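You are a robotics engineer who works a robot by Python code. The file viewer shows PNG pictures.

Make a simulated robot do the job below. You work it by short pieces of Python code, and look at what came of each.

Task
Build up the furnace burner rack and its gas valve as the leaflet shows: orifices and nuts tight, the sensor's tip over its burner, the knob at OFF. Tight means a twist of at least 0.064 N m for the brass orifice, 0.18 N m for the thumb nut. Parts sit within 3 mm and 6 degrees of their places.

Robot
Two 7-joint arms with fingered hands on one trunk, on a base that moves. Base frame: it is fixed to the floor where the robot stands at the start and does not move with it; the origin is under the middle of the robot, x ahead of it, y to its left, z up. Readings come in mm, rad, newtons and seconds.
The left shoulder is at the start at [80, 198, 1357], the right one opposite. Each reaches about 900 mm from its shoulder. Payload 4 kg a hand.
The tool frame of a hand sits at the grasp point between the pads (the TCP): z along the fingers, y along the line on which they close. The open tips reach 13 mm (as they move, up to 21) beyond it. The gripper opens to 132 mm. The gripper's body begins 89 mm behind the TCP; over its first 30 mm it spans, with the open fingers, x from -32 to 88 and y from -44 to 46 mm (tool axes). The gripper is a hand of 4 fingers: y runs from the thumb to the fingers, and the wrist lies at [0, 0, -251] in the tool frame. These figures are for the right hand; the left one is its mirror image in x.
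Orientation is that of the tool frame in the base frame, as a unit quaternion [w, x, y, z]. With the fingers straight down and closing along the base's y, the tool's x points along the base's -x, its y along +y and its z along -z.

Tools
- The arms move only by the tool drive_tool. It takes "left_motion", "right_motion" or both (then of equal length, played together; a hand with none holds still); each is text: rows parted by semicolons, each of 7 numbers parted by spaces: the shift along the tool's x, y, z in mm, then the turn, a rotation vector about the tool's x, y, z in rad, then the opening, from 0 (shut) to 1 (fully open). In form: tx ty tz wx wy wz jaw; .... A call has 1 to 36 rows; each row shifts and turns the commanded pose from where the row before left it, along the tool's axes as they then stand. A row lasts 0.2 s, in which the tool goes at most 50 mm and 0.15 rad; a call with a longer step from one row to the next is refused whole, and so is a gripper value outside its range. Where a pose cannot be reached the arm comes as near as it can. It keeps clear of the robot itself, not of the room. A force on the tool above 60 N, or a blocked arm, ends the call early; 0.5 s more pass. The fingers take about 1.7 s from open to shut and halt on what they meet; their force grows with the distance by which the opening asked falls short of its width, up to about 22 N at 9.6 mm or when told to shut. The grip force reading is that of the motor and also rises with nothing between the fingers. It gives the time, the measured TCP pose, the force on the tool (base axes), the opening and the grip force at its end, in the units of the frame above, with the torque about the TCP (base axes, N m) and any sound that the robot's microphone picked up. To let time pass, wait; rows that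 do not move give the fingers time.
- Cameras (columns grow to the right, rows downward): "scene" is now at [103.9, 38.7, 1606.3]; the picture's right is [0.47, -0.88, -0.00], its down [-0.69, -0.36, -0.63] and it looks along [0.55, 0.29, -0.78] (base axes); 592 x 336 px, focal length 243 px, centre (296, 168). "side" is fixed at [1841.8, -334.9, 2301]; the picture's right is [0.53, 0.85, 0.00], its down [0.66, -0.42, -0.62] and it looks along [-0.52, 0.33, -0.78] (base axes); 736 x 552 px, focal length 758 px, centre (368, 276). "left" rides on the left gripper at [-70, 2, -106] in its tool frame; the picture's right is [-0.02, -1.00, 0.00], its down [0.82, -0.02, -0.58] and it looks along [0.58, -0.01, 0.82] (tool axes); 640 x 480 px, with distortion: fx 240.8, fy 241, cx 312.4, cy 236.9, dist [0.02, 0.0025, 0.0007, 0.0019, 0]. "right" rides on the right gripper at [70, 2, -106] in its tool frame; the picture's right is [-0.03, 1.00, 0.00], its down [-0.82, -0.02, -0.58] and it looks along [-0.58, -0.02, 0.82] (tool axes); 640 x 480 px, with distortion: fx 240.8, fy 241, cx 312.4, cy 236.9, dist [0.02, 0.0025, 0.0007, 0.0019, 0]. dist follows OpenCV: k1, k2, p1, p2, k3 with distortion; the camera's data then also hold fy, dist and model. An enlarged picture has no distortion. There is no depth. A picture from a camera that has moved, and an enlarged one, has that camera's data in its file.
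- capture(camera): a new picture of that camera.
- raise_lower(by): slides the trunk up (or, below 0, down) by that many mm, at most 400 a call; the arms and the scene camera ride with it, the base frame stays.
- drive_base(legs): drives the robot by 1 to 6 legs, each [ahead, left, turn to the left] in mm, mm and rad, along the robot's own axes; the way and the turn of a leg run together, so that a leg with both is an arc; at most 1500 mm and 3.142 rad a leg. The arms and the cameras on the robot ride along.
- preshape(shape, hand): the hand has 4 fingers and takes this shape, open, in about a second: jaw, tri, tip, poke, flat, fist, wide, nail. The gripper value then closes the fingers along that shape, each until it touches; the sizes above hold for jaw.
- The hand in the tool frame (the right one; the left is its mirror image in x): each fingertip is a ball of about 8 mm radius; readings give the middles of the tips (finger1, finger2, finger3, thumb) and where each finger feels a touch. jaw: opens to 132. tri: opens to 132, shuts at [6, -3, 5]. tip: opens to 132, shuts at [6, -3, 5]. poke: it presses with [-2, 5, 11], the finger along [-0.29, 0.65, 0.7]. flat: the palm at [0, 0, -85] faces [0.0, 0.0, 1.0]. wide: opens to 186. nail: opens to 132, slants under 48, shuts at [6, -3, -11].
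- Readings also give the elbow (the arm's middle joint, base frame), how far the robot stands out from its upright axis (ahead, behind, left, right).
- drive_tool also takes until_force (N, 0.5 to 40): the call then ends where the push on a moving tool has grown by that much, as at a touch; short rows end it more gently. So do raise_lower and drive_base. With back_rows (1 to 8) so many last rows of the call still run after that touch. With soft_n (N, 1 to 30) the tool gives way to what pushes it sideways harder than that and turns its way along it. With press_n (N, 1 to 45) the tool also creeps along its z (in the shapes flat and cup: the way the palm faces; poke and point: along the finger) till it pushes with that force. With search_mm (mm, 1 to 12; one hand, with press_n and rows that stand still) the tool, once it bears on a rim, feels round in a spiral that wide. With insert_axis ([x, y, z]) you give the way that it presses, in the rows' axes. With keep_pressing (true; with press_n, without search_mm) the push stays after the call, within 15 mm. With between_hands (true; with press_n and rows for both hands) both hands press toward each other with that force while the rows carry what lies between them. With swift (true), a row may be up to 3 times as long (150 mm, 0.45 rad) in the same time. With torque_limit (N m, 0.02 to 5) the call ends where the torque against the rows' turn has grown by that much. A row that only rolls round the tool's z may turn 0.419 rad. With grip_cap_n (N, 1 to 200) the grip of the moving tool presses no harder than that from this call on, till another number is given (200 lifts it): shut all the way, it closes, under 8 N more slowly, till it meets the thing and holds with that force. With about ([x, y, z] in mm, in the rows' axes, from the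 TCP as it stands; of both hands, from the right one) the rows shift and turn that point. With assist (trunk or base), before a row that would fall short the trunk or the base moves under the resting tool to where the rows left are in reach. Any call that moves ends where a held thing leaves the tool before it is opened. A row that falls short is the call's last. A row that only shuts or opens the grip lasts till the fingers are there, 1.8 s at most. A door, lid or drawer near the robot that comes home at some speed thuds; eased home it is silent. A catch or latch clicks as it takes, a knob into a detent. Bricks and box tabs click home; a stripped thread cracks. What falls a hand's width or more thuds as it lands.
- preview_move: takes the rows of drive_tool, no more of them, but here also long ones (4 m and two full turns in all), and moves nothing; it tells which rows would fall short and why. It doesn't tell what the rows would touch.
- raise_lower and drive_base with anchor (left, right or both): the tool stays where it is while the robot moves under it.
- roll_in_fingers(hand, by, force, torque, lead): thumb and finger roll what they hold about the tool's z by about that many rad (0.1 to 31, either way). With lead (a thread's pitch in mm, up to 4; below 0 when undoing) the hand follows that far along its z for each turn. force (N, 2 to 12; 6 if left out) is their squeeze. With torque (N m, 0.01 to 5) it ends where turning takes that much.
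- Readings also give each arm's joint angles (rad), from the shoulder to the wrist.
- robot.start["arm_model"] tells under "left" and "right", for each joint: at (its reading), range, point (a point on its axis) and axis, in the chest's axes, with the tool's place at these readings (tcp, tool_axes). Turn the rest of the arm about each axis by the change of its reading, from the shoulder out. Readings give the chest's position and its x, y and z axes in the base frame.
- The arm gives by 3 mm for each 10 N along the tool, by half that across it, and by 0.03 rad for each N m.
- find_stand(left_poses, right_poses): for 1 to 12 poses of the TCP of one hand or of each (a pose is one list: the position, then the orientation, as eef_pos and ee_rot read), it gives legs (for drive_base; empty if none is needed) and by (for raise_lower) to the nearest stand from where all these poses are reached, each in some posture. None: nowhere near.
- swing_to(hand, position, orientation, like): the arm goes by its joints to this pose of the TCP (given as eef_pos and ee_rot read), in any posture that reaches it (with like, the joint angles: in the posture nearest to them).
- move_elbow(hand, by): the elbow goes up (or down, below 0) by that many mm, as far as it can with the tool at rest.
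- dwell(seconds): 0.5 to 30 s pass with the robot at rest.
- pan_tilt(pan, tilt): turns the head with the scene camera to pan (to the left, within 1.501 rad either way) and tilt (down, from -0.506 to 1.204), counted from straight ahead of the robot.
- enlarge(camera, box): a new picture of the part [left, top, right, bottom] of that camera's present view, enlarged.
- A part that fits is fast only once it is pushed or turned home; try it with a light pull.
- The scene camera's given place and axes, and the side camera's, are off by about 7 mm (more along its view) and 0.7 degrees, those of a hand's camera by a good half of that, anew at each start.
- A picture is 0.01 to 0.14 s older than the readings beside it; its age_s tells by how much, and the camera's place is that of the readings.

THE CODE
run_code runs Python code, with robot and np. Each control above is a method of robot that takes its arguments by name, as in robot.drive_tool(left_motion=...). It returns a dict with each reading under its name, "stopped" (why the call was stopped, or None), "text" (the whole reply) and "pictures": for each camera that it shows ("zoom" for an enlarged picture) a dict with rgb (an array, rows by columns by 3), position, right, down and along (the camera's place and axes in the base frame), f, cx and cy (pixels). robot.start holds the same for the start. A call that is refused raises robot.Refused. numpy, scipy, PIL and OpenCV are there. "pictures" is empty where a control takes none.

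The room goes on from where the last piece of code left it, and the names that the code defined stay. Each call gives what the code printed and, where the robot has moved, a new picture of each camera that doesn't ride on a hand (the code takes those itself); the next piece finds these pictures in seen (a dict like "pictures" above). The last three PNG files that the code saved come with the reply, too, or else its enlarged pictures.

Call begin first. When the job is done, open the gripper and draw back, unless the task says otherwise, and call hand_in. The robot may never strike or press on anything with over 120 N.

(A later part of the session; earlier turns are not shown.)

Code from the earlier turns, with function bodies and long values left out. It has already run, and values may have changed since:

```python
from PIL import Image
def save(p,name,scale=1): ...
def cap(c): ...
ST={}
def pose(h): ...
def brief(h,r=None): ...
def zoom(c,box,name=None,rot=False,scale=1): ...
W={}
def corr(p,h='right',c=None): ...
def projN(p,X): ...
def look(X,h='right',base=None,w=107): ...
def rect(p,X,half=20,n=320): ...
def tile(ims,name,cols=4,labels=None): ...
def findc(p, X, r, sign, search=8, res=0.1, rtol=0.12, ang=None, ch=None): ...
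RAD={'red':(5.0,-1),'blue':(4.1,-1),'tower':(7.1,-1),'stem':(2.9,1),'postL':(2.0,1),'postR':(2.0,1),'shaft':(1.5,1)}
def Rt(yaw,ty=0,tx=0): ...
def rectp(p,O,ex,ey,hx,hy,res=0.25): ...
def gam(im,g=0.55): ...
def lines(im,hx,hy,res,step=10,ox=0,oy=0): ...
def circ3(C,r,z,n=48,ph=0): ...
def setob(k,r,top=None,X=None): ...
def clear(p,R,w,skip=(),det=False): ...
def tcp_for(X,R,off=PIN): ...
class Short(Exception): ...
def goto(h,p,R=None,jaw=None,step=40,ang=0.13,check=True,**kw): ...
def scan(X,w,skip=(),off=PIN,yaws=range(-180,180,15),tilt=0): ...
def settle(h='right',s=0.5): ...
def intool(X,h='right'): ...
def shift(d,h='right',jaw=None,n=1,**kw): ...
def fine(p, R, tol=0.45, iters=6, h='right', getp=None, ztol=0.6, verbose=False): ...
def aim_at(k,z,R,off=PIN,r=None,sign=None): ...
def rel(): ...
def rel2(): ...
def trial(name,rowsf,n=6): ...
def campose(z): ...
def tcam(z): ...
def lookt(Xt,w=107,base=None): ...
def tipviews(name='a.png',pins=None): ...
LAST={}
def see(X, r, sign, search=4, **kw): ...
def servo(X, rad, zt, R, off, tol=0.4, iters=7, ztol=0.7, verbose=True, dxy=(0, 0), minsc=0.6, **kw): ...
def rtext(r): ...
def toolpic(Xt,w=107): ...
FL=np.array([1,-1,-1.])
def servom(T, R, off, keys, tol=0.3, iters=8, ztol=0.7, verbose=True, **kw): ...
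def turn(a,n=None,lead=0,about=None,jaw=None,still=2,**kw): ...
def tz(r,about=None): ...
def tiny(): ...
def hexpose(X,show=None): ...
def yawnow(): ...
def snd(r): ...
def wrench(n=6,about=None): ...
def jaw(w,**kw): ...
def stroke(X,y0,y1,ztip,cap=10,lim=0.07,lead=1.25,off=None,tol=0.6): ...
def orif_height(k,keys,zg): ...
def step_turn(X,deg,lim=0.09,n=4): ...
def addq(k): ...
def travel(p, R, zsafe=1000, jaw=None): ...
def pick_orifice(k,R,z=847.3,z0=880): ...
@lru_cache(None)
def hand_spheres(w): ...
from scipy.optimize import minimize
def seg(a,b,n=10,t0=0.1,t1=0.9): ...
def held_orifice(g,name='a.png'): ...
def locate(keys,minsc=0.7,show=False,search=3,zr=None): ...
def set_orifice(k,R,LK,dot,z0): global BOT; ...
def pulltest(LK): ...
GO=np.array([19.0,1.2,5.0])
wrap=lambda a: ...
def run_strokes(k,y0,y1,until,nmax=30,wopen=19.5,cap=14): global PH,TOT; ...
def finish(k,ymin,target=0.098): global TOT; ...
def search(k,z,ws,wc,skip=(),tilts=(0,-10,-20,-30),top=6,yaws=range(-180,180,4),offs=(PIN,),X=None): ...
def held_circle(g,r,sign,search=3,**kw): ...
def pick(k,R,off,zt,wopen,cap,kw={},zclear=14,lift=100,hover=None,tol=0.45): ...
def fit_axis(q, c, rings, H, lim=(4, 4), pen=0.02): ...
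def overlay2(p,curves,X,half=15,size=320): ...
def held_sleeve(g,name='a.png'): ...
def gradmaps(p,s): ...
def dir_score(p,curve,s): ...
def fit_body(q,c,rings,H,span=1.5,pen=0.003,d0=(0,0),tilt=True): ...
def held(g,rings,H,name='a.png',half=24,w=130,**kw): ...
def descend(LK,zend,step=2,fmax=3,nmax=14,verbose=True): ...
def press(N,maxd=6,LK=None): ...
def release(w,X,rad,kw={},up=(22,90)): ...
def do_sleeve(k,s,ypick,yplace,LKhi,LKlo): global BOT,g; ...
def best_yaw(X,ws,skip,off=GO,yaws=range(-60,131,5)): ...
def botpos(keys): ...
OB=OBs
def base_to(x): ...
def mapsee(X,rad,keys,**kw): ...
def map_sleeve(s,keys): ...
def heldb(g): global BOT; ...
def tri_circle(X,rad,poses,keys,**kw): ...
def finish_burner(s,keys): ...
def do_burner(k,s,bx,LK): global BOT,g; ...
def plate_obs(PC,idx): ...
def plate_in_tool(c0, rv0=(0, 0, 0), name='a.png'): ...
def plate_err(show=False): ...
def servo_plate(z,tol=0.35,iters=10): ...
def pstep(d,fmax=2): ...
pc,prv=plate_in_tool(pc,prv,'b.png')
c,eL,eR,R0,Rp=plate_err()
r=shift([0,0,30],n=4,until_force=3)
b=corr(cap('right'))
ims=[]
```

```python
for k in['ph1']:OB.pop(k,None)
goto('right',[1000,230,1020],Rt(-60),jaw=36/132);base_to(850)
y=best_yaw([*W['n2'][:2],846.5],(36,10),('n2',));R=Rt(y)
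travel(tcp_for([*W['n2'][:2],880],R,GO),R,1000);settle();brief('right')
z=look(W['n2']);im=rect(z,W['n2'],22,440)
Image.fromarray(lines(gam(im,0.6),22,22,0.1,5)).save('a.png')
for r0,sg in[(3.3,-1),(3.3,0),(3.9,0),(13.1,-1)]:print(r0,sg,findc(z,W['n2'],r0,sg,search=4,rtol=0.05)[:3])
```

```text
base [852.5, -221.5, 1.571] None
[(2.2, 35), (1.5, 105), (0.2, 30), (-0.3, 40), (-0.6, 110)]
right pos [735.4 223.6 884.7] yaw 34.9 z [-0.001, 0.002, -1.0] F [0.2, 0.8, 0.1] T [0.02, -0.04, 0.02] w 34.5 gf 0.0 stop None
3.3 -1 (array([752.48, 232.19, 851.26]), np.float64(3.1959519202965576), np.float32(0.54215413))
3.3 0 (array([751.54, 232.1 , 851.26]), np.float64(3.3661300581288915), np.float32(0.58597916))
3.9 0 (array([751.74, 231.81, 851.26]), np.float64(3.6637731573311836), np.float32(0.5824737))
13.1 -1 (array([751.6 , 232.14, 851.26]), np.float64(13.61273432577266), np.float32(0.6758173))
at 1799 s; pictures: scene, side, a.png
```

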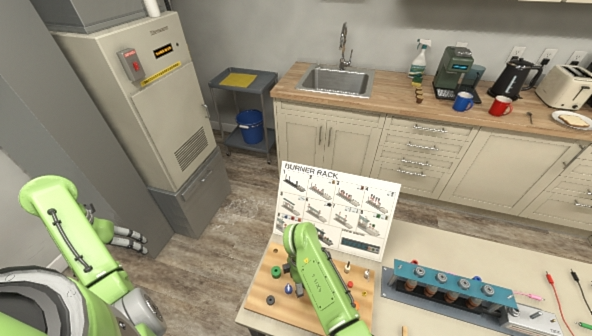

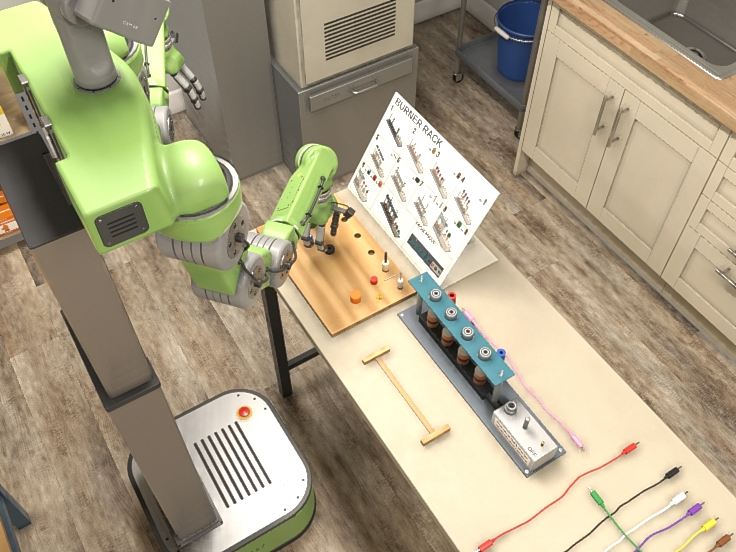

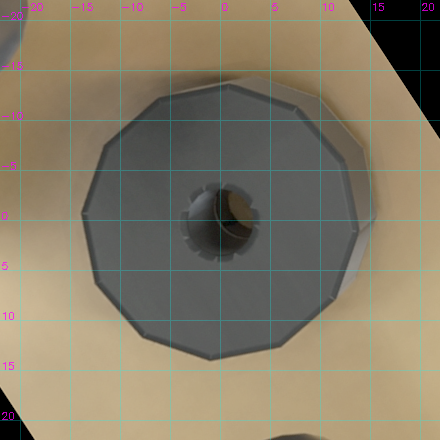

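```python
print(list(OB));print(clear(tcp_for([*W['n2'][:2],846.5],Rt(35),GO),Rt(35),36,('n2',),True),clear(tcp_for([*W['n2'][:2],846.5],Rt(-90),GO),Rt(-90),36,('n2',),True))
shift([0,0,90],n=3);goto('right',[800,215,980],Rt(-90),jaw=1.0);goto('right',[770,170,915],Rt(-90,-45));settle();brief('right')
b=corr(cap('right'));ims=[]
for k,zc in[('n2',845),('knob',848),('coil',850),('rcap',845),('ocap',847),('spring',845)]:
    X=np.r_[W[k][:2],zc];z=look(X,base=b,w=107)
    if z is None:continue
    d=X-z['position'];ex=np.array([d[1],-d[0],0]);ex/=np.linalg.norm(ex);print(k,np.degrees(np.arctan2(d[2],np.hypot(*d[:2]))))
    im=rectp(z,X,ex,np.array([0,0,-1.]),22,24,0.11);ims.append(lines(gam(im,0.7),22,24,0.11,5,0,-zc))
tile(ims,'a.png',3)
```

```text
['n1', 'n2', 'ocap', 'coil', 'rcap', 'knob', 'spring', 'ign', 'sens', 'ignb', 'postL', 'postLb', 'postR', 'postRb', 'red', 'blue', 'tower', 'stem', 'shaft', 'q3', 'q3h', 'q4', 'q4h', 'sensr', 'sensa0', 'sensa1', 'sensa2', 'sensa3', 'sensa4', 'q1', 'q1h', 'q2', 'q2h', 'sl1', 'sl4', 'sl2', 'sl3', 'bt4', 'bs4', 'bt3', 'bs3', 'bt2', 'bs2', 'bt1', 'bs1']
(10.884648518582168, 'knob') (9.863862089603096, 'knob')
right pos [770.  170.6 913.6] yaw -89.6 z [-0.003, 0.707, -0.707] F [1.3, 0.0, 0.2] T [0.03, 0.01, -0.04] w 131.5 gf 0.1 stop None
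n2 -27.232172730112037
knob -29.157940558639613
coil -22.18298925848376
rcap -20.39948927590107
ocap -23.36372379582898
spring -19.432783488359473
at 1807 s; pictures: scene, side, a.png
```

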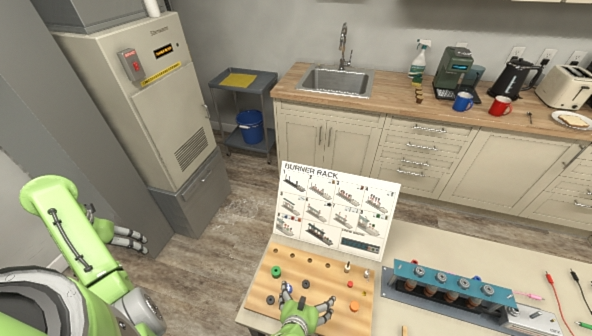

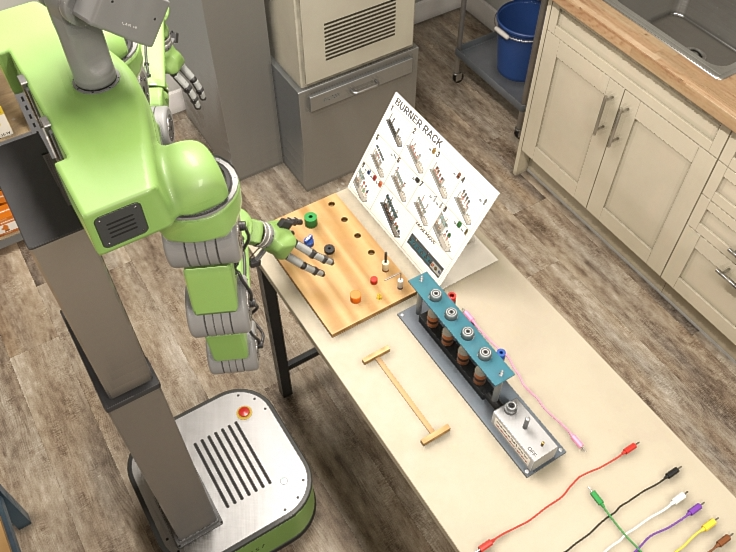

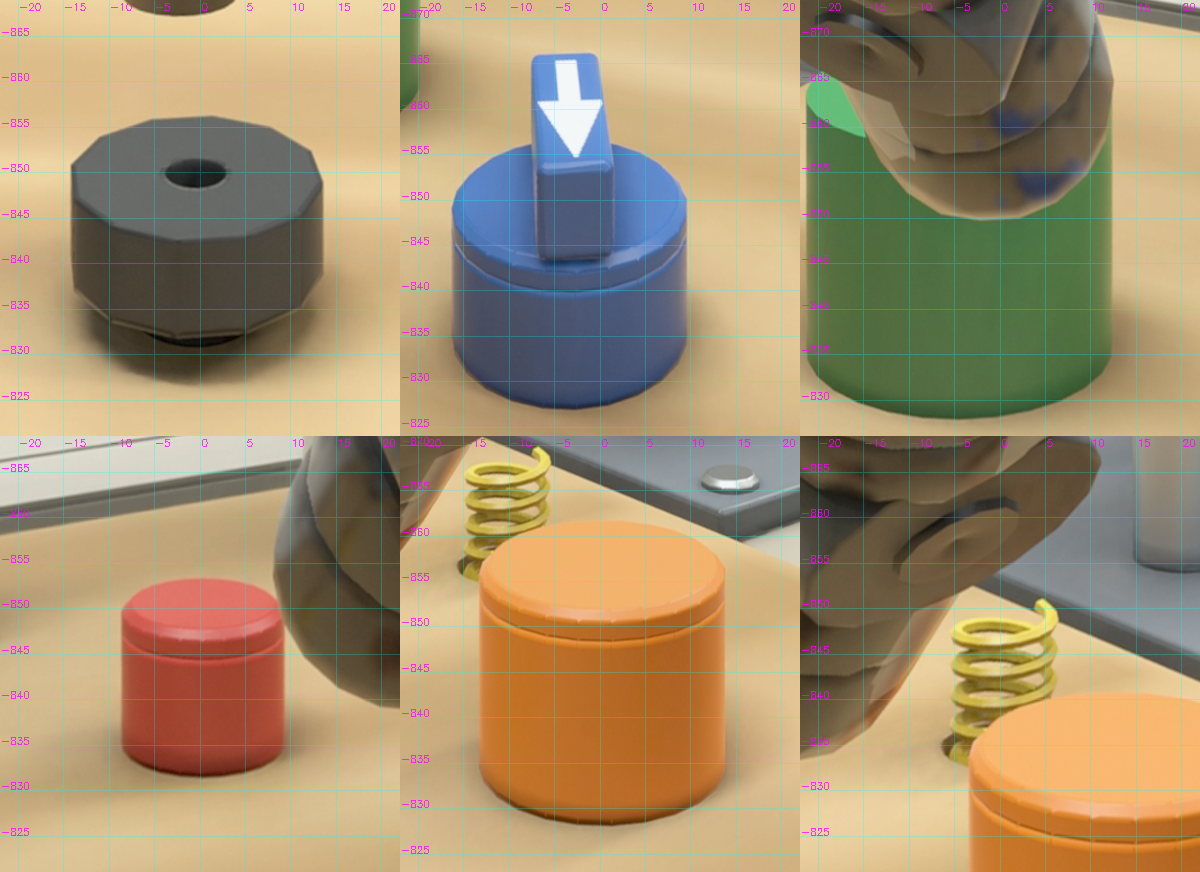

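```python
def poly_pts(C,R,z,ph,a0,a1,n=12,m=60):
    a=np.radians(np.linspace(a0,a1,m));w=2*np.pi/n;rr=R*np.cos(w/2)/np.cos((a-np.radians(ph))%w-w/2)
    return np.stack([C[0]+rr*np.cos(a),C[1]+rr*np.sin(a),np.full(m,z)],1)
def nut_curves(q,C,ph,tilt=(0,0)):
    d=q['position']-C;az=np.degrees(np.arctan2(d[1],d[0]));Cb=C+[tilt[0]*0.7,tilt[1]*0.7,0]
    return [poly_pts(C,14,C[2]-0.6,ph,az+115,az+245),poly_pts(C,13.2,C[2],ph,az-65,az+65),poly_pts(Cb,14,C[2]-10.4,ph,az-55,az+55),circ3(C,3.3,C[2]-0.5,30)]
NW=[2,0.7,1,0.7]
def det_nut(q,X,search=4):
    X=np.array(X,float);C,rr,sc,im=findc(q,X,13.5,0,search=search,rtol=0.02,ang=(lambda az:(az+110,az+250))(np.degrees(np.arctan2(*(q['position']-X)[[1,0]]))))
    f=lambda x,s:-sum(w*dir_score(q,cv,s) for w,cv in zip(NW,nut_curves(q,np.r_[x[:2],X[2]],x[2]*10)))
    best=None
    for c0 in(C[:2],X[:2]):
        ph=min((f([*c0,p],2.5),p) for p in np.arange(0,3,0.3))[1];x=np.r_[c0,ph]
        for s,h in((2.5,0.5),(1.2,0.15)):
            o=minimize(f,x,args=(s,),method='Nelder-Mead',options=dict(initial_simplex=np.vstack([x,x+h*np.eye(3)]),xatol=0.02,fatol=0.003,maxfev=100));x=o.x
        if best is None or o.fun<best[0]:best=(o.fun,x)
    x=best[1];C=np.r_[x[:2],X[2]];LAST['ph']=(x[2]*10)%30;LAST['ov']=lambda:overlay2(q,nut_curves(q,C,x[2]*10),C-[0,0,4],20,400)
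    return C,-best[0]/sum(NW)/3
def see(X,r,sign,search=4,det=None,**kw):
    z=look(X);p,R=campose(z);dz=(pose('right')[0][2]-p[2])/2
    z['position']=z['position']+[0,0,dz];p=p+[0,0,dz]
    if det: C,sc=det(z,X,search);rr=0;im=None
    else: C,rr,sc,im=findc(z,X,r,sign,search=search,**kw)
    LAST.update(im=im,z=z,rr=rr,sc=sc)
    return C,p,R,sc
NK=dict(det=det_nut,minsc=0.5)
def held_nut(g,name='a.png'):
    q=toolpic(np.array(g)+[0,0,4]);C,sc=det_nut(q,np.array(g)*FL,3);ph=LAST['ph']
    b=max((dir_score(q,nut_curves(q,C,ph,(a,0))[2],1.2),a) for a in np.arange(-1.5,1.51,0.1))[1]
    tile([overlay2(q,nut_curves(q,C,ph,(b,0)),C-[0,0,4],20,400)],name,1);g=C*FL;LAST['bot']=g+[b,0,15.2];print('nut top',g,'tilt offset %.1f'%b,'ph %.0f sc %.2f'%(ph,sc));return g
goto('right',[790,215,980],Rt(-90),jaw=36/132)
y=best_yaw([*W['n2'][:2],846],(36,0),('n2',),yaws=range(-130,131,5))
g=pick('n2',Rt(y),np.array([19.0,0.6,5]),846,36,12,NK)
g=held_nut(g)
```

```text
[(32.6, -130), (30.8, -125), (28.8, -120), (26.6, -115), (23.7, -110)]
clear (33.640308800565805, 'knob')
  servo 2 err [-0.18 -0.37 -0.07] tilt [ 0.14  0.11 -0.01] C [752.01 231.88 851.26] sc 1.34
gripped [18.89  1.92  0.3 ] sc 1.26 [[19.1, 15.7, 4.1], [-18.8, 12.1, 14.9], None, [17.9, -19.6, 12.8]] [-0.2, 0.05, 3.21] 18.4
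lift None [0.11, 0.33, -0.28]
nut top [18.78  2.45  0.3 ] tilt offset 0.2 ph 11 sc 1.85
at 1823 s; pictures: scene, side, a.png
```

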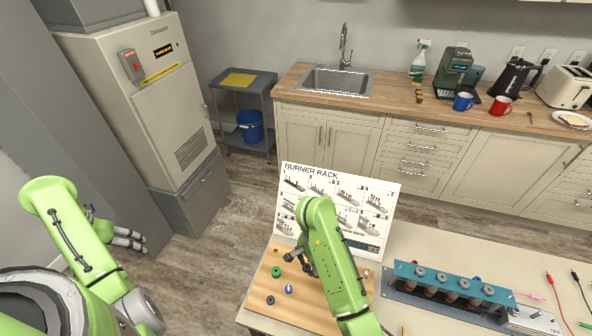

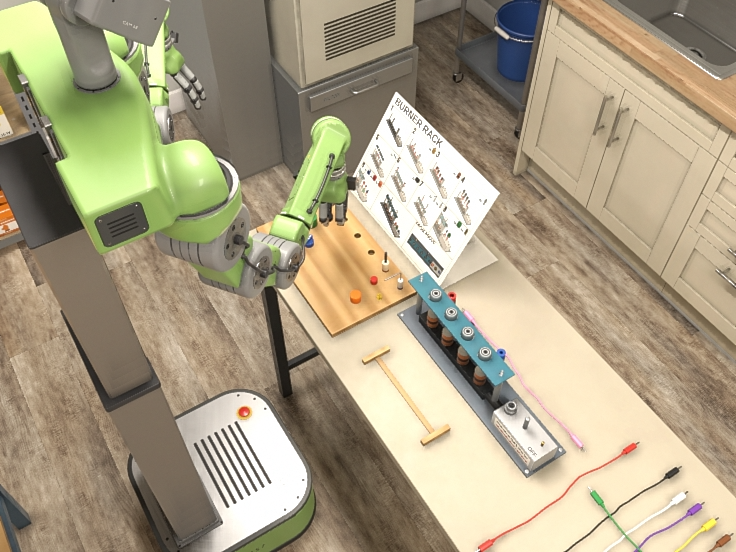

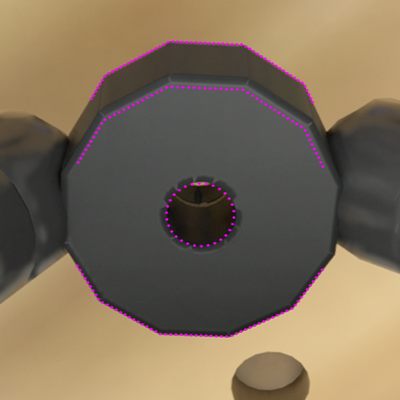

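```python
goto('right',[800,230,1040],Rt(-60));base_to(1000)
R=Rt(100);BOT=LAST['bot']
goto('right',[1000,280,1045],Rt(20));goto('right',tcp_for([*W['postL'][:2],1025],R,BOT),R);settle();brief('right');print(ST['right_joint angles'])
g=held_nut(g);BOT=LAST['bot']
for k in['B1','B2']:
    try:
        C,rr,sc=mapsee(W[k],RAD[k],['postL','red','scr1','scr2','blue'],rtol=0.05);print(k,C-np.r_[W['s'+k[1]][:2],0],'%.2f %.2f'%(rr,sc),LAST['loc'][:2])
        if sc>0.8:W[k]=C
    except Exception as e:print(k,e)
LKN=['B1','B2','red','scr1','scr2','postL','blue']
r=shift([0,0,-53],n=6,until_force=3);print(r['stopped'])
g=held_nut(g);BOT=LAST['bot']
servom([*W['postL'][:2],969.5],R,BOT,LKN,tol=0.25,show=True,iters=10)
```

```text
base [998.0, -214.6, 1.57] None
right pos [1022.4  302.  1040.6] yaw 100.1 z [0.005, 0.003, -1.0] F [-0.4, 0.8, -0.1] T [-0.05, 0.05, 0.02] w 12.8 gf 11.6 stop None
[-0.382, -0.012, 1.285, 0.574, 2.272, 2.335, -2.234]
nut top [18.8   2.48  0.3 ] tilt offset 0.1 ph 11 sc 1.79
B1 [  0.48   0.24 965.  ] 4.48 0.93 (['red', 'scr2', 'blue'], 0.026)
B2 [ -0.6   -0.55 965.  ] 4.49 0.92 (['red', 'scr2', 'blue'], 0.027)
None
nut top [18.77  2.49  0.3 ] tilt offset 0.4 ph 11 sc 1.72
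  servom 9 err [-0.29  0.34 -0.18] tilt [ 0.22 -0.19  0.1 ] (['B2', 'red', 'scr2'], 0.039, array([-0.81, -0.08, -0.3 ,  2.01,  2.46, -1.18]))
at 1843 s; pictures: scene, side, a.png, loc.png
```

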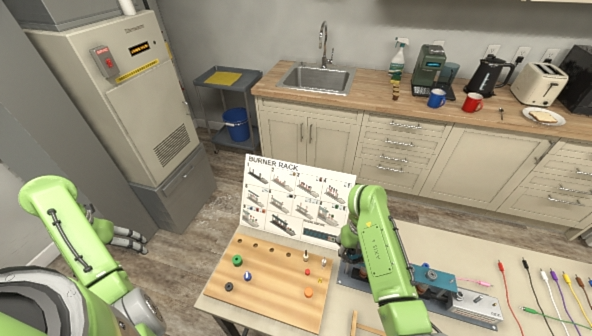

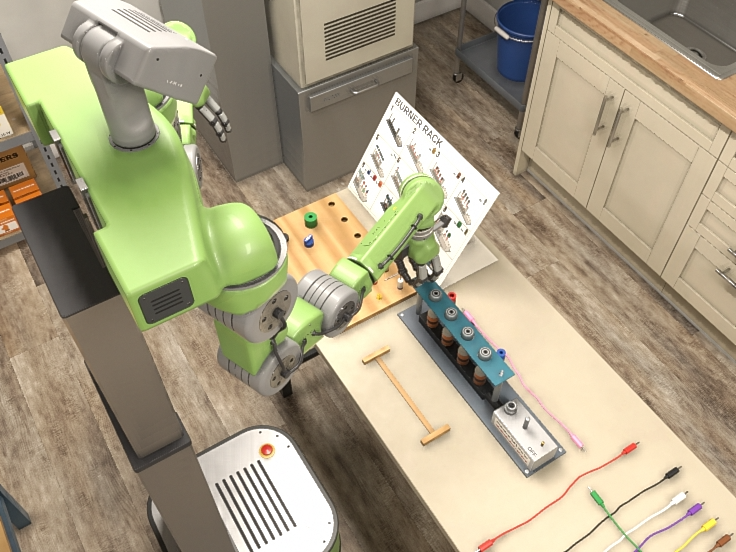

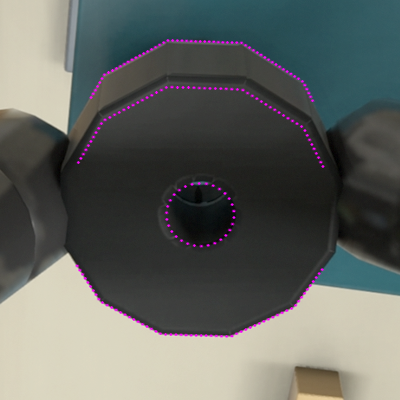

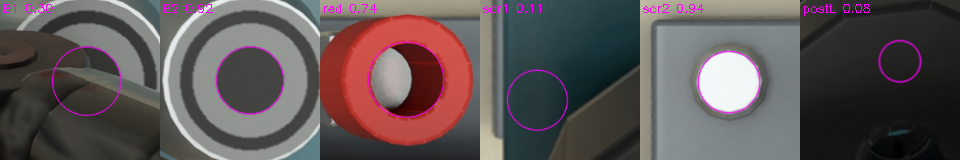

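```python
LKN=['B1','B2','red','scr1','scr2']
z,F=descend(LKN,950,step=1.5,fmax=3);print(botpos(LKN)-np.r_[W['postL'][:2],0]);g=held_nut(g)
```

```text
967.4 [0.0, -0.1, -0.2] | 965.3 [-0.1, -0.2, -0.1] | 965.1 [0.2, 0.2, -0.2] | 963.7 [-0.0, 0.2, -0.2] | 961.5 [0.0, 0.4, 0.0] | 960.7 [-0.4, -0.1, -0.0] | 958.9 [-0.1, -0.4, 0.1] | 958.2 [0.2, -0.1, 0.5] | 954.7 [0.4, 0.8, -1.6] | 954.7 [-0.0, -0.2, 0.7] | 954.4 [-0.4, -0.0, 1.5] STOP
[  0.27   0.11 954.74]
nut top [18.6   2.45  0.3 ] tilt offset 0.6 ph 11 sc 1.05
at 1856 s; pictures: scene, side, a.png
```

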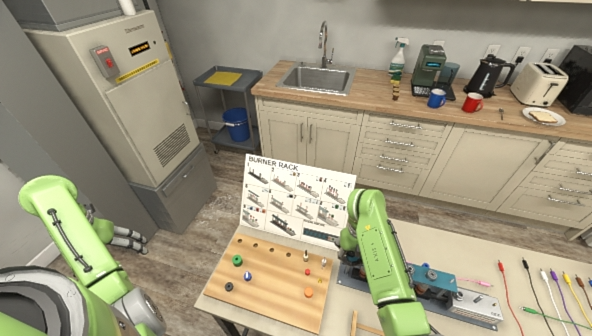

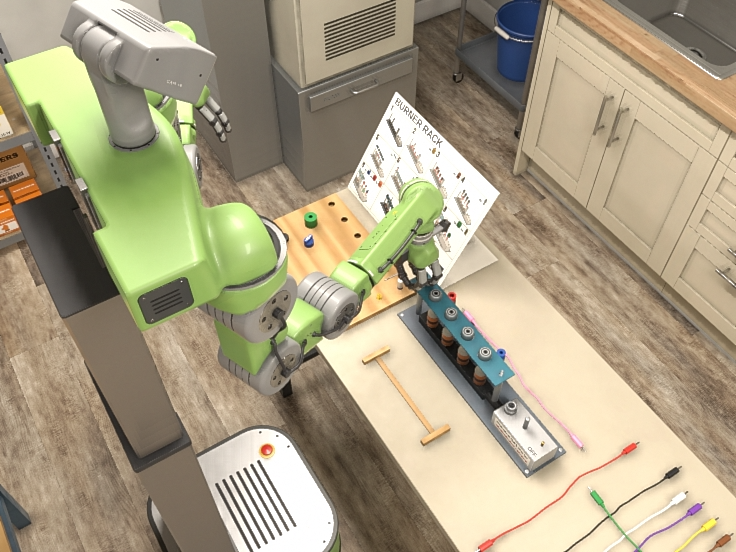

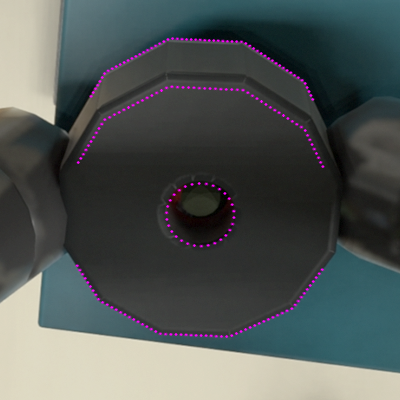

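```python
for w in(35,14,0):scan([*W['postL'][:2],963.5],w,('postL','postLb'),off=GO,yaws=range(-120,121,15))
AB=[18.1,2.2,5]
press(2,maxd=2)
TOT=0
for i in range(2):
    r=turn(np.radians(60),lead=1.0,torque_limit=0.15,still=3);TOT+=60;print(r['stopped'],r['right_mean force'],yawnow(),'%.3f'%tz(r),snd(r))
    if r['stopped']:break
ok,up=pulltest(LKN);g=held_nut(g)
```

```text
t0 x19 -120:-1 -105:6 -90:4 -75:6 -60:11 -45:18 -30:26 -15:32 0:37 15:32 30:26 45:19 60:11 75:5 90:3 105:5 120:-0
  t0 x19 -120:7 -105:14 -90:13 -75:14 -60:17 -45:22 -30:27 -15:31 0:34 15:31 30:27 45:21 60:16 75:12 90:10 105:11 120:7
  t0 x19 -120:13 -105:19 -90:19 -75:20 -60:22 -45:25 -30:28 -15:31 0:33 15:31 30:28 45:24 60:19 75:16 90:15 105:16 120:11
press 0.8 [-0.77, -0.24, 3.22] None
None [-0.54, 0.49, 3.4] 40.24036859638652 0.014 []
None [-0.49, 0.69, 2.08] -19.58431170783339 0.047 []
pull 2.4 [-1.72, 2.0, -1.9] [1021.03  321.13  955.04]
nut top [18.24  2.4   0.3 ] tilt offset 0.4 ph 13 sc 1.57
at 1865 s; pictures: scene, side, a.png
```

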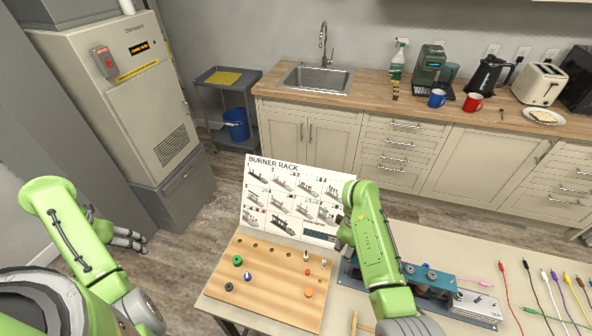

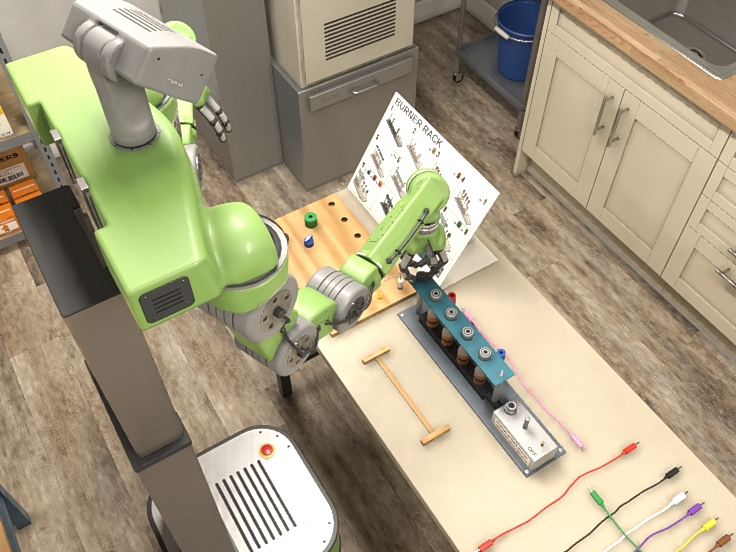

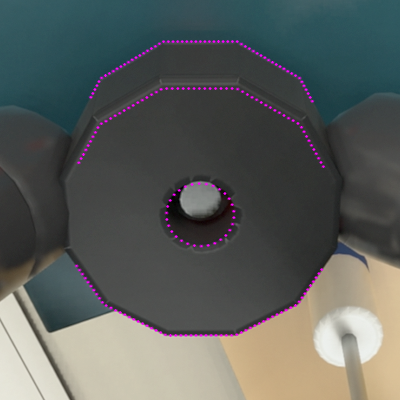

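```python
NG=np.array([19.0,1.3,5.]);
def dyaw(a,b): return (a-b+180)%360-180
def nut_strokes(k,y0,y1,nmax,off=NG,ab=(18.3,1.1,5),cap=14,lim=0.13):
    global TOT,AB
    AB=list(ab)
    for i in range(nmax):
        X=np.r_[W[k][:2],max(966.5,969.8-TOT/360)];zt=max(963.3,X[2]-4.8)
        jaw(35)
        d=np.radians((y0-yawnow())%360);d=d-2*np.pi if d>5.5 else d
        if abs(d)>0.02:
            r=turn(-d,n=int(np.ceil(abs(d)/0.13)),until_force=5)
            if r['stopped']: print('back turn stopped',r['stopped']);return False
        servo(X,(0,0),zt,Rt(y0),off,tol=0.7,verbose=False,ztol=0.8,**NK);ph0=LAST['ph']
        jaw(0,grip_cap_n=cap);ys=yawnow();F0=settle()['right_mean force']
        a=np.radians((ys-y1)%360);r=turn(a,n=int(np.ceil(a/0.09)),lead=1.0,torque_limit=lim,still=3)
        dy=(ys-yawnow())%360;TOT+=dy;see(X,0,0,det=det_nut);slip=(LAST['ph']-ph0+dy+15)%30-15
        F,T=wrench(3);print('TOT %.0f yaw %.0f slip %.0f'%(TOT,yawnow(),slip),F0,F,'T %.3f'%T,'STOP' if r['stopped'] else '',snd(r))
        if r['stopped'] or T>0.07 or snd(r):break
    tile([LAST['ov']()],'a.png');return True
shift([0,0,-1.5]);nut_strokes('postL',70,-70,9)
```

```text
TOT 260 yaw -70 slip 3 [0.17, 0.19, 0.11] [-3.53 -0.03  0.05] T 0.036  []
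TOT 401 yaw -70 slip -4 [0.1, -0.13, -0.14] [-2.07  1.72  0.07] T 0.034  []
TOT 540 yaw -70 slip 7 [0.79, -0.52, -0.24] [ 0.24  1.24 -0.31] T 0.013  []
TOT 680 yaw -70 slip -2 [-0.11, 0.44, -0.15] [-2.94  0.96 -0.1 ] T 0.027  []
TOT 820 yaw -70 slip 9 [-0.19, 0.31, 0.24] [-2.25  1.97  0.31] T 0.043  []
TOT 960 yaw -70 slip 1 [-0.08, -0.13, 0.04] [-1.31  2.15 -0.03] T 0.038  []
TOT 1100 yaw -70 slip 9 [-0.08, 0.19, 0.1] [-1.68  1.28  0.1 ] T 0.026  []
TOT 1239 yaw -70 slip -1 [-0.2, -0.22, 0.18] [-1.66  1.24 -0.13] T 0.016  []
TOT 1378 yaw -70 slip 9 [0.46, 0.35, -0.19] [0.12 1.96 0.02] T -0.006  []
at 2012 s; pictures: scene, side, a.png
```

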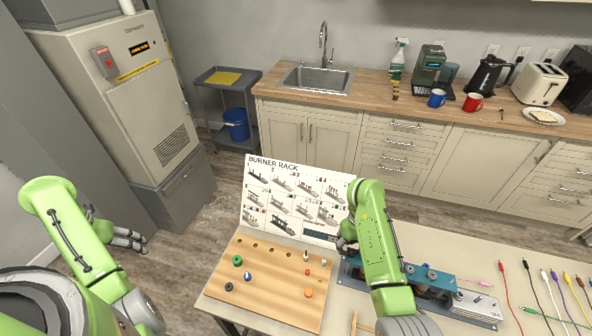

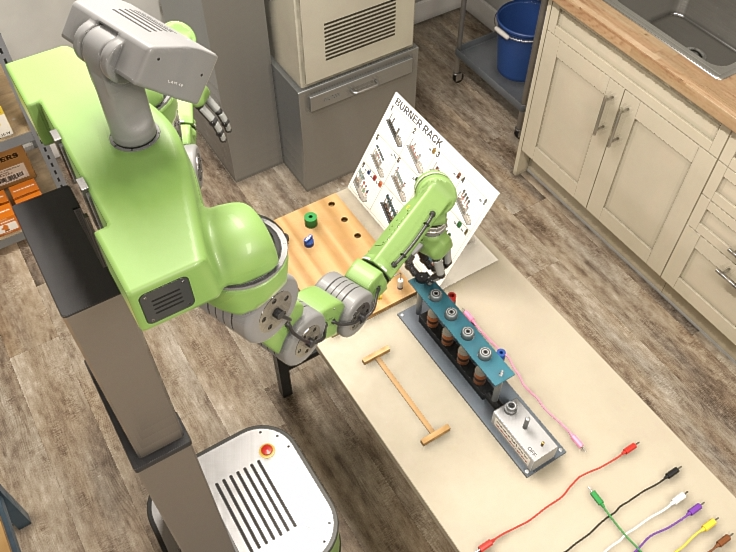

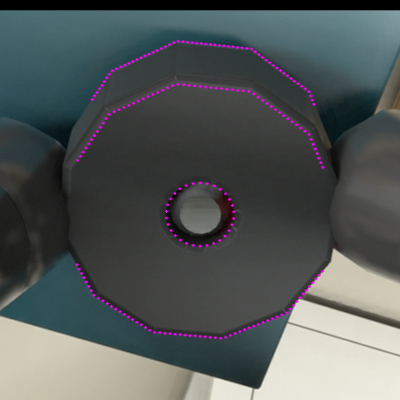

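```python
nut_strokes('postL',70,-70,3)
```

```text
TOT 1519 yaw -70 slip 2 [-0.46, -0.15, -0.18] [-1.67  1.08 -0.52] T 0.120  []
at 2030 s; pictures: scene, side, a.png
```

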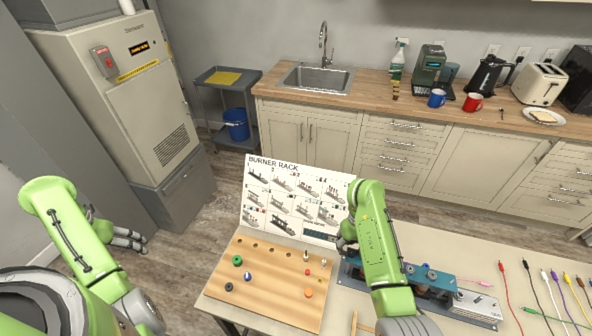

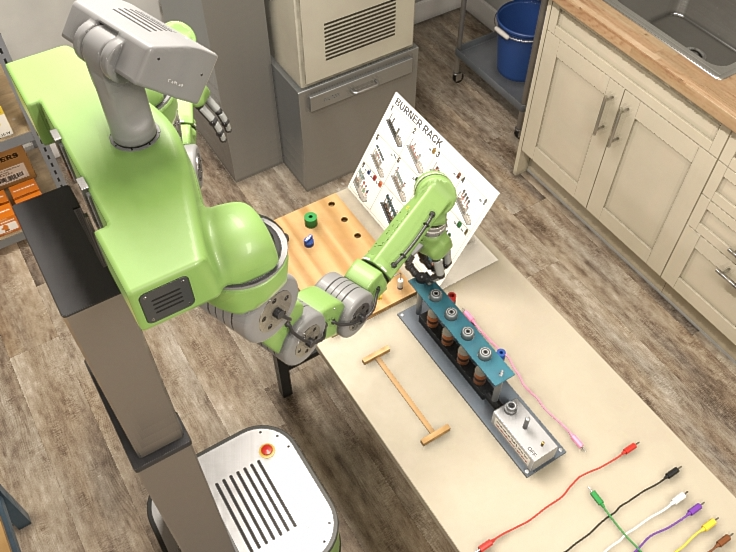

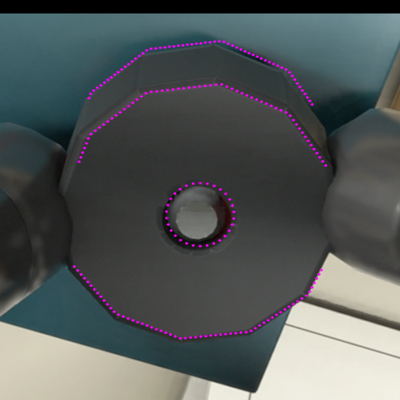

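```python
def nut_finish(k,ynom,off=NG,target=0.255,span=70):
    X=np.r_[W[k][:2],966.2];see(X,0,0,det=det_nut);ph=LAST['ph']
    y0=ynom+((ph+15-ynom+15)%30-15)   # flats face the pinch
    jaw(35);d=np.radians((y0-yawnow())%360);d=d-2*np.pi if d>5.5 else d
    r=turn(-d,n=max(1,int(np.ceil(abs(d)/0.13))),until_force=5)
    if r['stopped']:raise Short(r['stopped'])
    servo(X,(0,0),963.0,Rt(y0),off,tol=0.5,ztol=0.6,**NK);print('ph',LAST['ph'],'y0',y0)
    jaw(0,grip_cap_n=22);print(wrench(4));T=0;tot=0
    while T<target and tot<span:
        deg=float(np.clip((target+0.015-T)/0.018,2.5,7));tot+=deg
        r=turn(np.radians(deg),n=3,torque_limit=0.2);F,T=wrench(5);see(X,0,0,det=det_nut)
        print('  yaw %.1f ph %.1f'%(yawnow(),LAST['ph']),F,'T %.3f'%T,ST['right_grip_width'],'STOP' if r['stopped'] else '',snd(r))
        if snd(r):break
    F,T=wrench(10);print('final %.3f'%T,F,settle().get('right_touch'));tile([LAST['ov']()],'a.png');return T
T=nut_finish('postL',30)
```

```text
servo 2 err [-0.2   0.03  0.13] tilt [ 0.13 -0.06 -0.08] C [1019.66  322.3   966.2 ] sc 1.57
ph 11.783391436261851 y0 26.350855707211625
(array([-0.06,  0.51,  0.06]), 0.018518949154109135)
  yaw 19.6 ph 7.8 [-0.26  0.67 -0.02] T 0.105 13.8  []
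  yaw 12.7 ph 1.3 [-1.41  1.49 -0.01] T 0.125 13.9  []
  yaw 5.7 ph 24.9 [-1.69  2.23 -0.01] T 0.148 14.1  []
  yaw -0.8 ph 19.1 [-0.66  1.54 -0.12] T 0.177 14.1  []
  yaw -6.2 ph 14.3 [-1.22  1.14 -0.23] T 0.163 14.1  []
  yaw -12.2 ph 8.7 [0.14 1.11 0.  ] T 0.170 14.1  []
  yaw -17.7 ph 4.8 [ 2.18 -0.39 -0.14] T 0.204 14.1  []
  yaw -21.1 ph 1.9 [ 1.89  1.67 -0.04] T 0.202 14.2  []
  yaw -25.1 ph 27.6 [ 0.15 -0.42  0.08] T 0.237 14.3  []
  yaw -27.5 ph 25.3 [-0.29 -1.4   0.02] T 0.255 14.3  []
  yaw -30.0 ph 23.2 [-0.87  1.06 -0.29] T 0.247 14.3  []
  yaw -32.4 ph 21.4 [ 0.1  -1.04  0.04] T 0.236 14.2  []
  yaw -35.0 ph 18.7 [-0.05 -1.44 -0.15] T 0.255 14.1  []
final 0.270 [-0.21 -1.47  0.  ] [[18.3, 15.7, 5.3], None, None, [18.5, -13.6, 5.3]]
at 2096 s; pictures: scene, side, a.png
```

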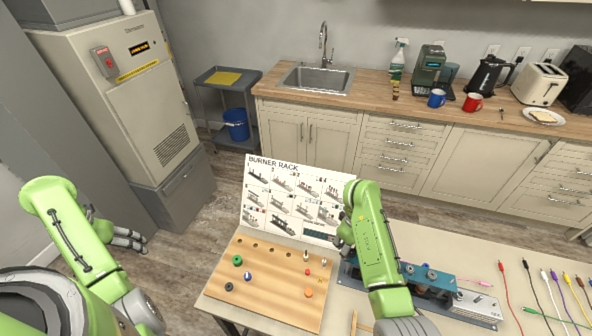

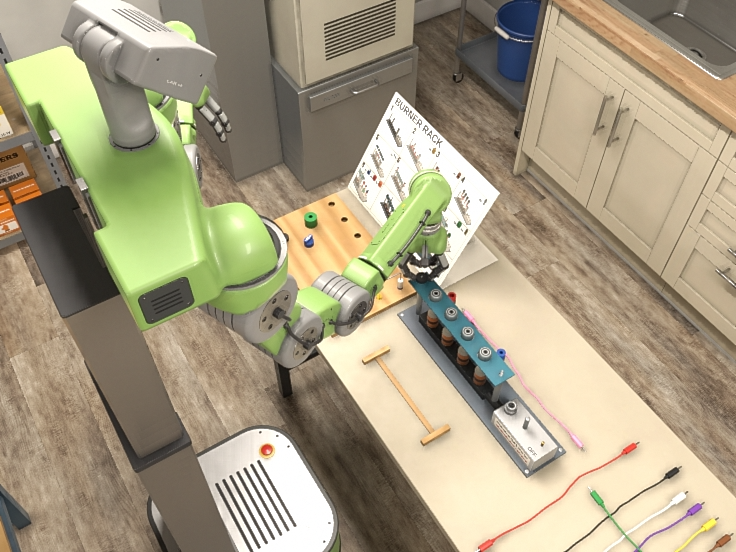

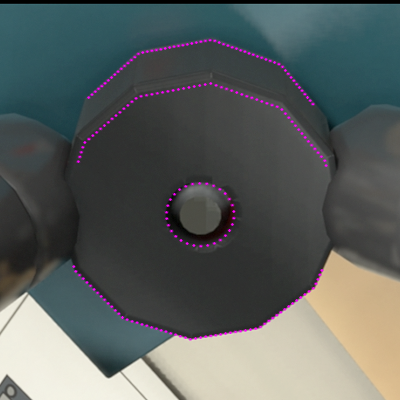

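```python
jaw(35);X=np.r_[W['postL'][:2],966.2];see(X,0,0,det=det_nut);print('ph after',LAST['ph'],wrench(4))
r=shift([0,0,25],n=4,until_force=3);print(r['stopped']);shift([0,0,45],n=2);OB['nutL']=(*W['postL'][:2],14,966.3)
goto('right',[950,250,1030],Rt(-30));base_to(800)
FG=np.array([-17.3,0.6,5.]);W['knob']=np.array([700.7,201,862.]);setob('knob',13)
y=best_yaw([*W['n1'][:2],847.3],(36,0),('n1',),off=FG,yaws=range(-130,131,5))
g=pick('n1',Rt(y),FG,847.3,36,12,NK)
g=held_nut(g)
for w in(35,14,0):scan([*W['postR'][:2],963.5],w,('postR','postRb'),off=FG,yaws=range(-120,121,15))
```

```text
ph after 19.599817086007118 (array([ 0.07,  0.08, -0.13]), -0.014539330842892351)
None
base [803.1, -225.6, 1.573] None
[(42.5, -125), (42.4, -120), (40.9, -115), (39.3, -110), (39.0, -130)]
clear (42.54960158658664, 'coil')
  servo 1 err [-0.22 -0.33  0.48] tilt [0.07 0.14 0.35] C [656.29 152.3  851.13] sc 1.63
gripped [-17.61  -0.24   1.18] sc 1.58 [None, [-17.8, 12.5, 5.6], [-19.0, -13.7, 5.2], None] [0.15, -0.03, 0.01] 4.1
lift None [-0.04, 0.1, -0.2]
nut top [-17.65  -0.34   1.18] tilt offset 0.0 ph 11 sc 2.04
  t0 x-17 -120:-1 -105:5 -90:3 -75:5 -60:11 -45:18 -30:26 -15:32 0:37 15:32 30:26 45:19 60:12 75:7 90:5 105:7 120:0
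  t0 x-17 -120:6 -105:12 -90:10 -75:11 -60:15 -45:21 -30:27 -15:31 0:34 15:31 30:27 45:22 60:18 75:15 90:14 105:15 120:9
  t0 x-17 -120:10 -105:16 -90:15 -75:16 -60:19 -45:23 -30:28 -15:31 0:33 15:31 30:29 45:26 60:23 75:20 90:20 105:20 120:14
at 2124 s; pictures: scene, side, a.png
```

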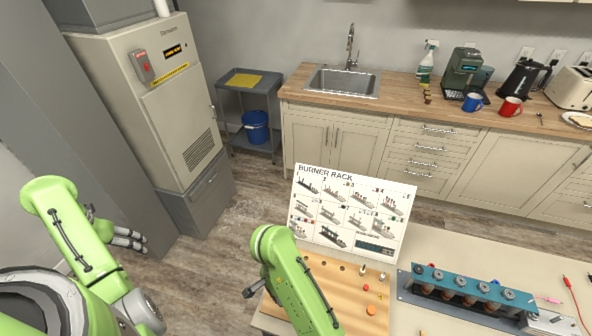

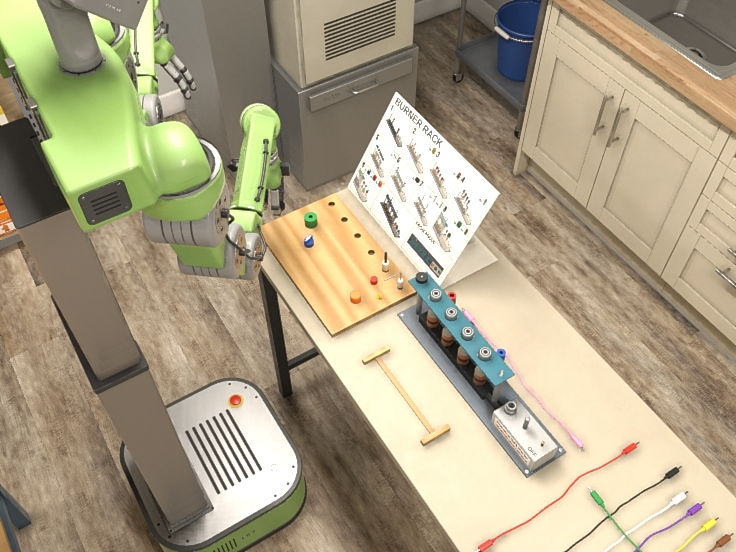

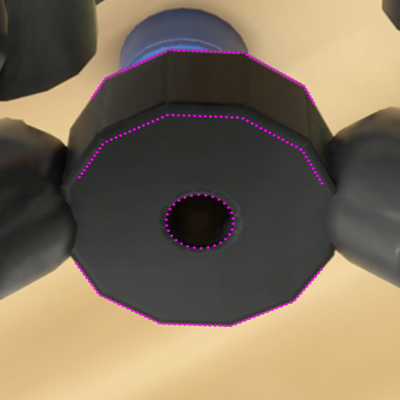

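```python
brief('right')
print({k:np.round(v,1).tolist() for k,v in W.items()})
print(RAD)
```

```text
right pos [646.9 138.2 970.6] yaw -124.7 z [-0.003, 0.005, -1.0] F [0.0, 0.0, -0.4] T [0.01, 0.0, 0.0] w 4.1 gf 12.1 stop None
{'s1': [1075.2, 321.7, 858.2], 's2': [1135.3, 321.7, 858.2], 's3': [1195.4, 321.7, 858.1], 's4': [1255.5, 321.7, 858.1], 'red': [1075.2, 369.7, 923.4], 'blue': [1255.5, 369.8, 923.1], 'postR': [1310.6, 321.8, 966.2], 'tower': [1357.7, 321.7, 894.9], 'stem': [1406.3, 321.8, 914.5], 'scr1': [1005.1, 284.6, 827.0], 'scr2': [1005.1, 375.6, 827.1], 'scr3': [1471.2, 284.7, 826.5], 'scr4': [1471.2, 375.9, 826.5], 'postL': [1020.3, 321.6, 966.5], 'shaft': [1456.4, 325.8, 888.3], 'o1': [608.7, 146.6, 858.2], 'o2': [705.2, 268.5, 858.4], 'o3': [801.7, 247.1, 858.3], 'o4': [855.4, 283.4, 858.3], 'v1': [769.0, 174.2, 872.1], 'v2': [830.1, 167.4, 872.1], 'v3': [894.7, 151.8, 871.9], 'v4': [797.8, 239.2, 872.0], 'n1': [657.2, 152.5, 851.1], 'n2': [751.6, 232.3, 851.3], 'coil': [648.0, 239.5, 864.2], 'b1': [610.4, 321.2, 914.2], 'b2': [676.3, 321.2, 914.1], 'b3': [742.2, 321.2, 914.2], 'b4': [808.1, 321.3, 914.0], 'ocap': [913.8, 210.7, 856.8], 'rcap': [892.5, 275.9, 850.9], 'knob': [700.7, 201.0, 862.0], 'spring': [940.5, 262.0, 853.0], 'ign': [874.2, 321.3, 903.0], 'sens': [940.2, 321.3, 866.0], 'ph1': [1040.0, 171.4, 837.5], 'q3': [1195.4, 321.7, 873.8], 'q1': [1075.2, 321.7, 873.8], 'q2': [1135.3, 321.7, 873.8], 'q4': [1255.5, 321.7, 873.8], 'B4': [1254.9, 321.3, 965.0], 'B3': [1193.7, 321.3, 965.0], 'B2': [1134.7, 321.1, 965.0], 'B1': [1075.7, 321.9, 965.0]}
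{'red': (5.55, -1), 'blue': (4.1, -1), 'tower': (7.1, -1), 'stem': (2.9, 1), 'postL': (2.0, 1), 'postR': (2.0, 1), 'shaft': (1.5, 1), 's1': (3.0, 0), 'scr1': (3.9, 1), 's2': (3.0, 0), 'scr2': (3.9, 1), 's3': (3.0, 0), 'scr3': (3.9, 1), 's4': (3.0, 0), 'scr4': (3.9, 1), 'o1': (1.15, -1), 'o2': (1.15, -1), 'o3': (1.15, -1), 'o4': (1.15, -1), 'v1': (8.7, -1), 'v2': (8.7, -1), 'v3': (8.7, -1), 'v4': (8.7, -1), 'b1': (4.4, -1), 'b2': (4.4, -1), 'b3': (4.4, -1), 'b4': (4.4, -1), 'n1': (3.5, 0), 'n2': (3.5, 0), 'coil': (5.5, -1), 'ocap': (12, 0), 'rcap': (8.0, 0), 'ph1': (3.6, -1), 'q1': (1.15, -1), 'q2': (1.15, -1), 'q3': (1.15, -1), 'q4': (1.15, -1), 'B3': (4.45, -1), 'B4': (4.45, -1), 'B2': (4.45, -1), 'B1': (4.45, -1)}
at 2124 s; pictures: none, as the robot has not moved
```

```python
p,R=pose('right')
goto('right',[p[0],p[1]+40,1050],R,step=30)
goto('right',[760,220,1060],Rt(-40))
base_to(1000)
brief('right')
p,R=pose('right');print(p)
goto('right',[1100,250,1060],Rt(20))
Rr=Rt(70)
goto('right',tcp_for([*W['postR'][:2],1040],Rr,np.array(FG)),Rr);settle();brief('right')
g=held_nut([-17.65,-0.34,1.18]);BOT=LAST['bot'];print(BOT)
keysR=['tower','stem','blue','scr3','scr4','B3','B4','postR','shaft']
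print(locate(keysR,show=True),LAST['loc'])
```

```text
base [999.7, -220.7, 1.569] None
right pos [ 958.   224.9 1059.4] yaw -40.6 z [-0.004, -0.005, -1.0] F [0.5, 0.0, -0.7] T [0.02, -0.05, -0.03] w 4.1 gf 12.6 stop None
[ 958.   224.9 1059.4]
right pos [1317.   338.7 1044.4] yaw 69.9 z [0.006, 0.002, -1.0] F [0.1, -0.4, -0.2] T [0.01, -0.04, 0.01] w 4.1 gf 12.1 stop None
nut top [-17.64  -0.42   1.18] tilt offset 0.0 ph 12 sc 2.18
[-17.64  -0.42  16.38]
(array([1316.29,  337.15, 1045.33]), array([[ 0.35,  0.94,  0.01],
       [ 0.94, -0.35,  0.  ],
       [ 0.  ,  0.01, -1.  ]])) (['tower', 'stem', 'blue', 'scr4', 'shaft'], 0.034, array([ 0.74, -0.19,  1.13, -1.32, -1.95,  1.65]))
at 2135 s; pictures: scene, side, a.png, loc.png
```

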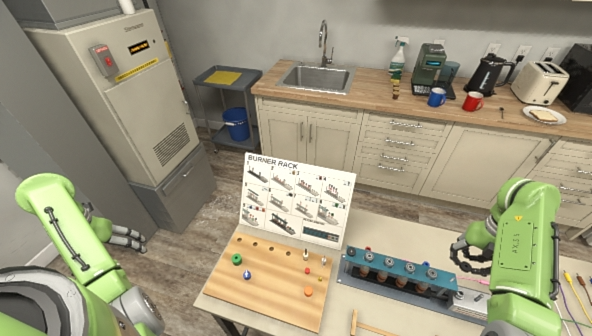

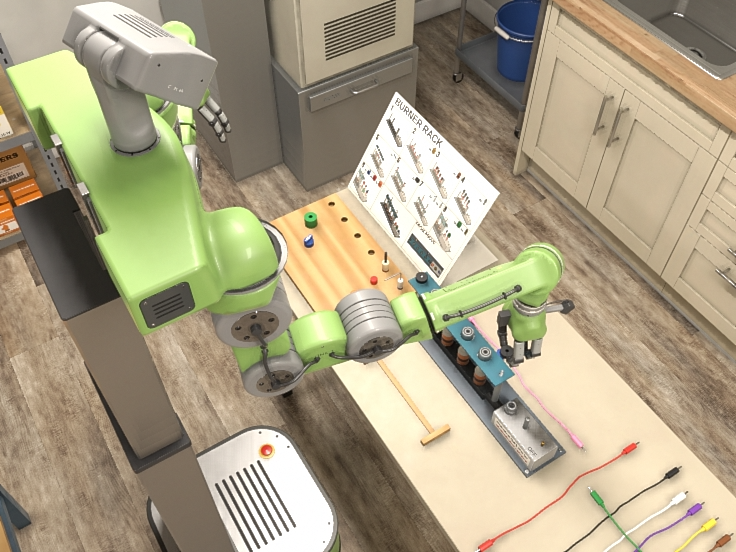

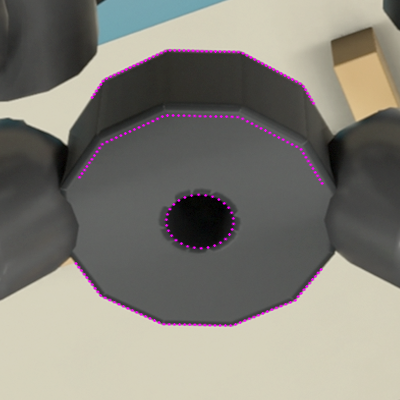

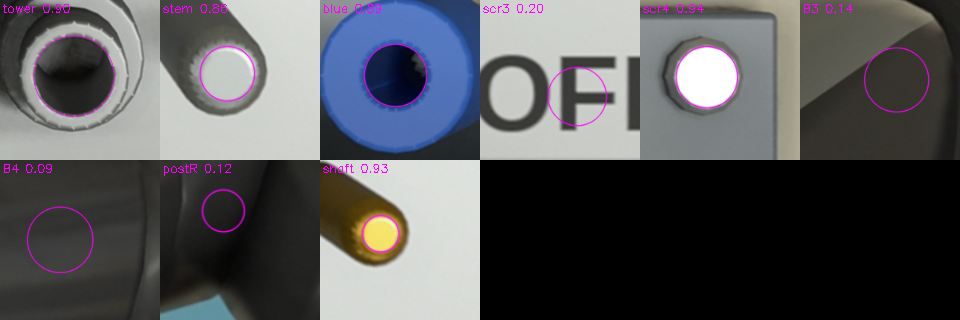

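```python
keysR=['tower','stem','blue','scr4','shaft','scr3']
post=W['postR'][:2]
servom([*post,1000],Rr,BOT,keysR,tol=0.8,ztol=2)
r=shift([0,0,-24],n=5,until_force=3);print(r['stopped'])
servom([*post,975],Rr,BOT,keysR,tol=0.4,show=True)
servom([*post,969.5],Rr,BOT,keysR,tol=0.25,show=True)
save(cap('right'),'b.png')
```

```text
servom 3 err [-0.08  0.32 -0.14] tilt [-0.01  0.17 -0.22] (['tower', 'stem', 'blue', 'scr4', 'shaft'], 0.058, array([ 0.64, -0.51, -0.34, -0.21, -0.73, -0.45]))
None
  servom 2 err [ 0.34  0.15 -0.27] tilt [-0.04  0.12 -0.22] (['tower', 'stem', 'blue', 'scr4', 'shaft'], 0.086, array([ 0.71,  0.47, -0.89, -1.63,  0.56, -0.66]))
  servom 4 err [ 0.17 -0.15  0.42] tilt [-0.01  0.14 -0.2 ] (['tower', 'stem', 'blue', 'scr4', 'shaft'], 0.086, array([ 0.01, -1.33, -0.21, -0.16,  0.48,  1.1 ]))
at 2143 s; pictures: scene, side, loc.png, b.png
```

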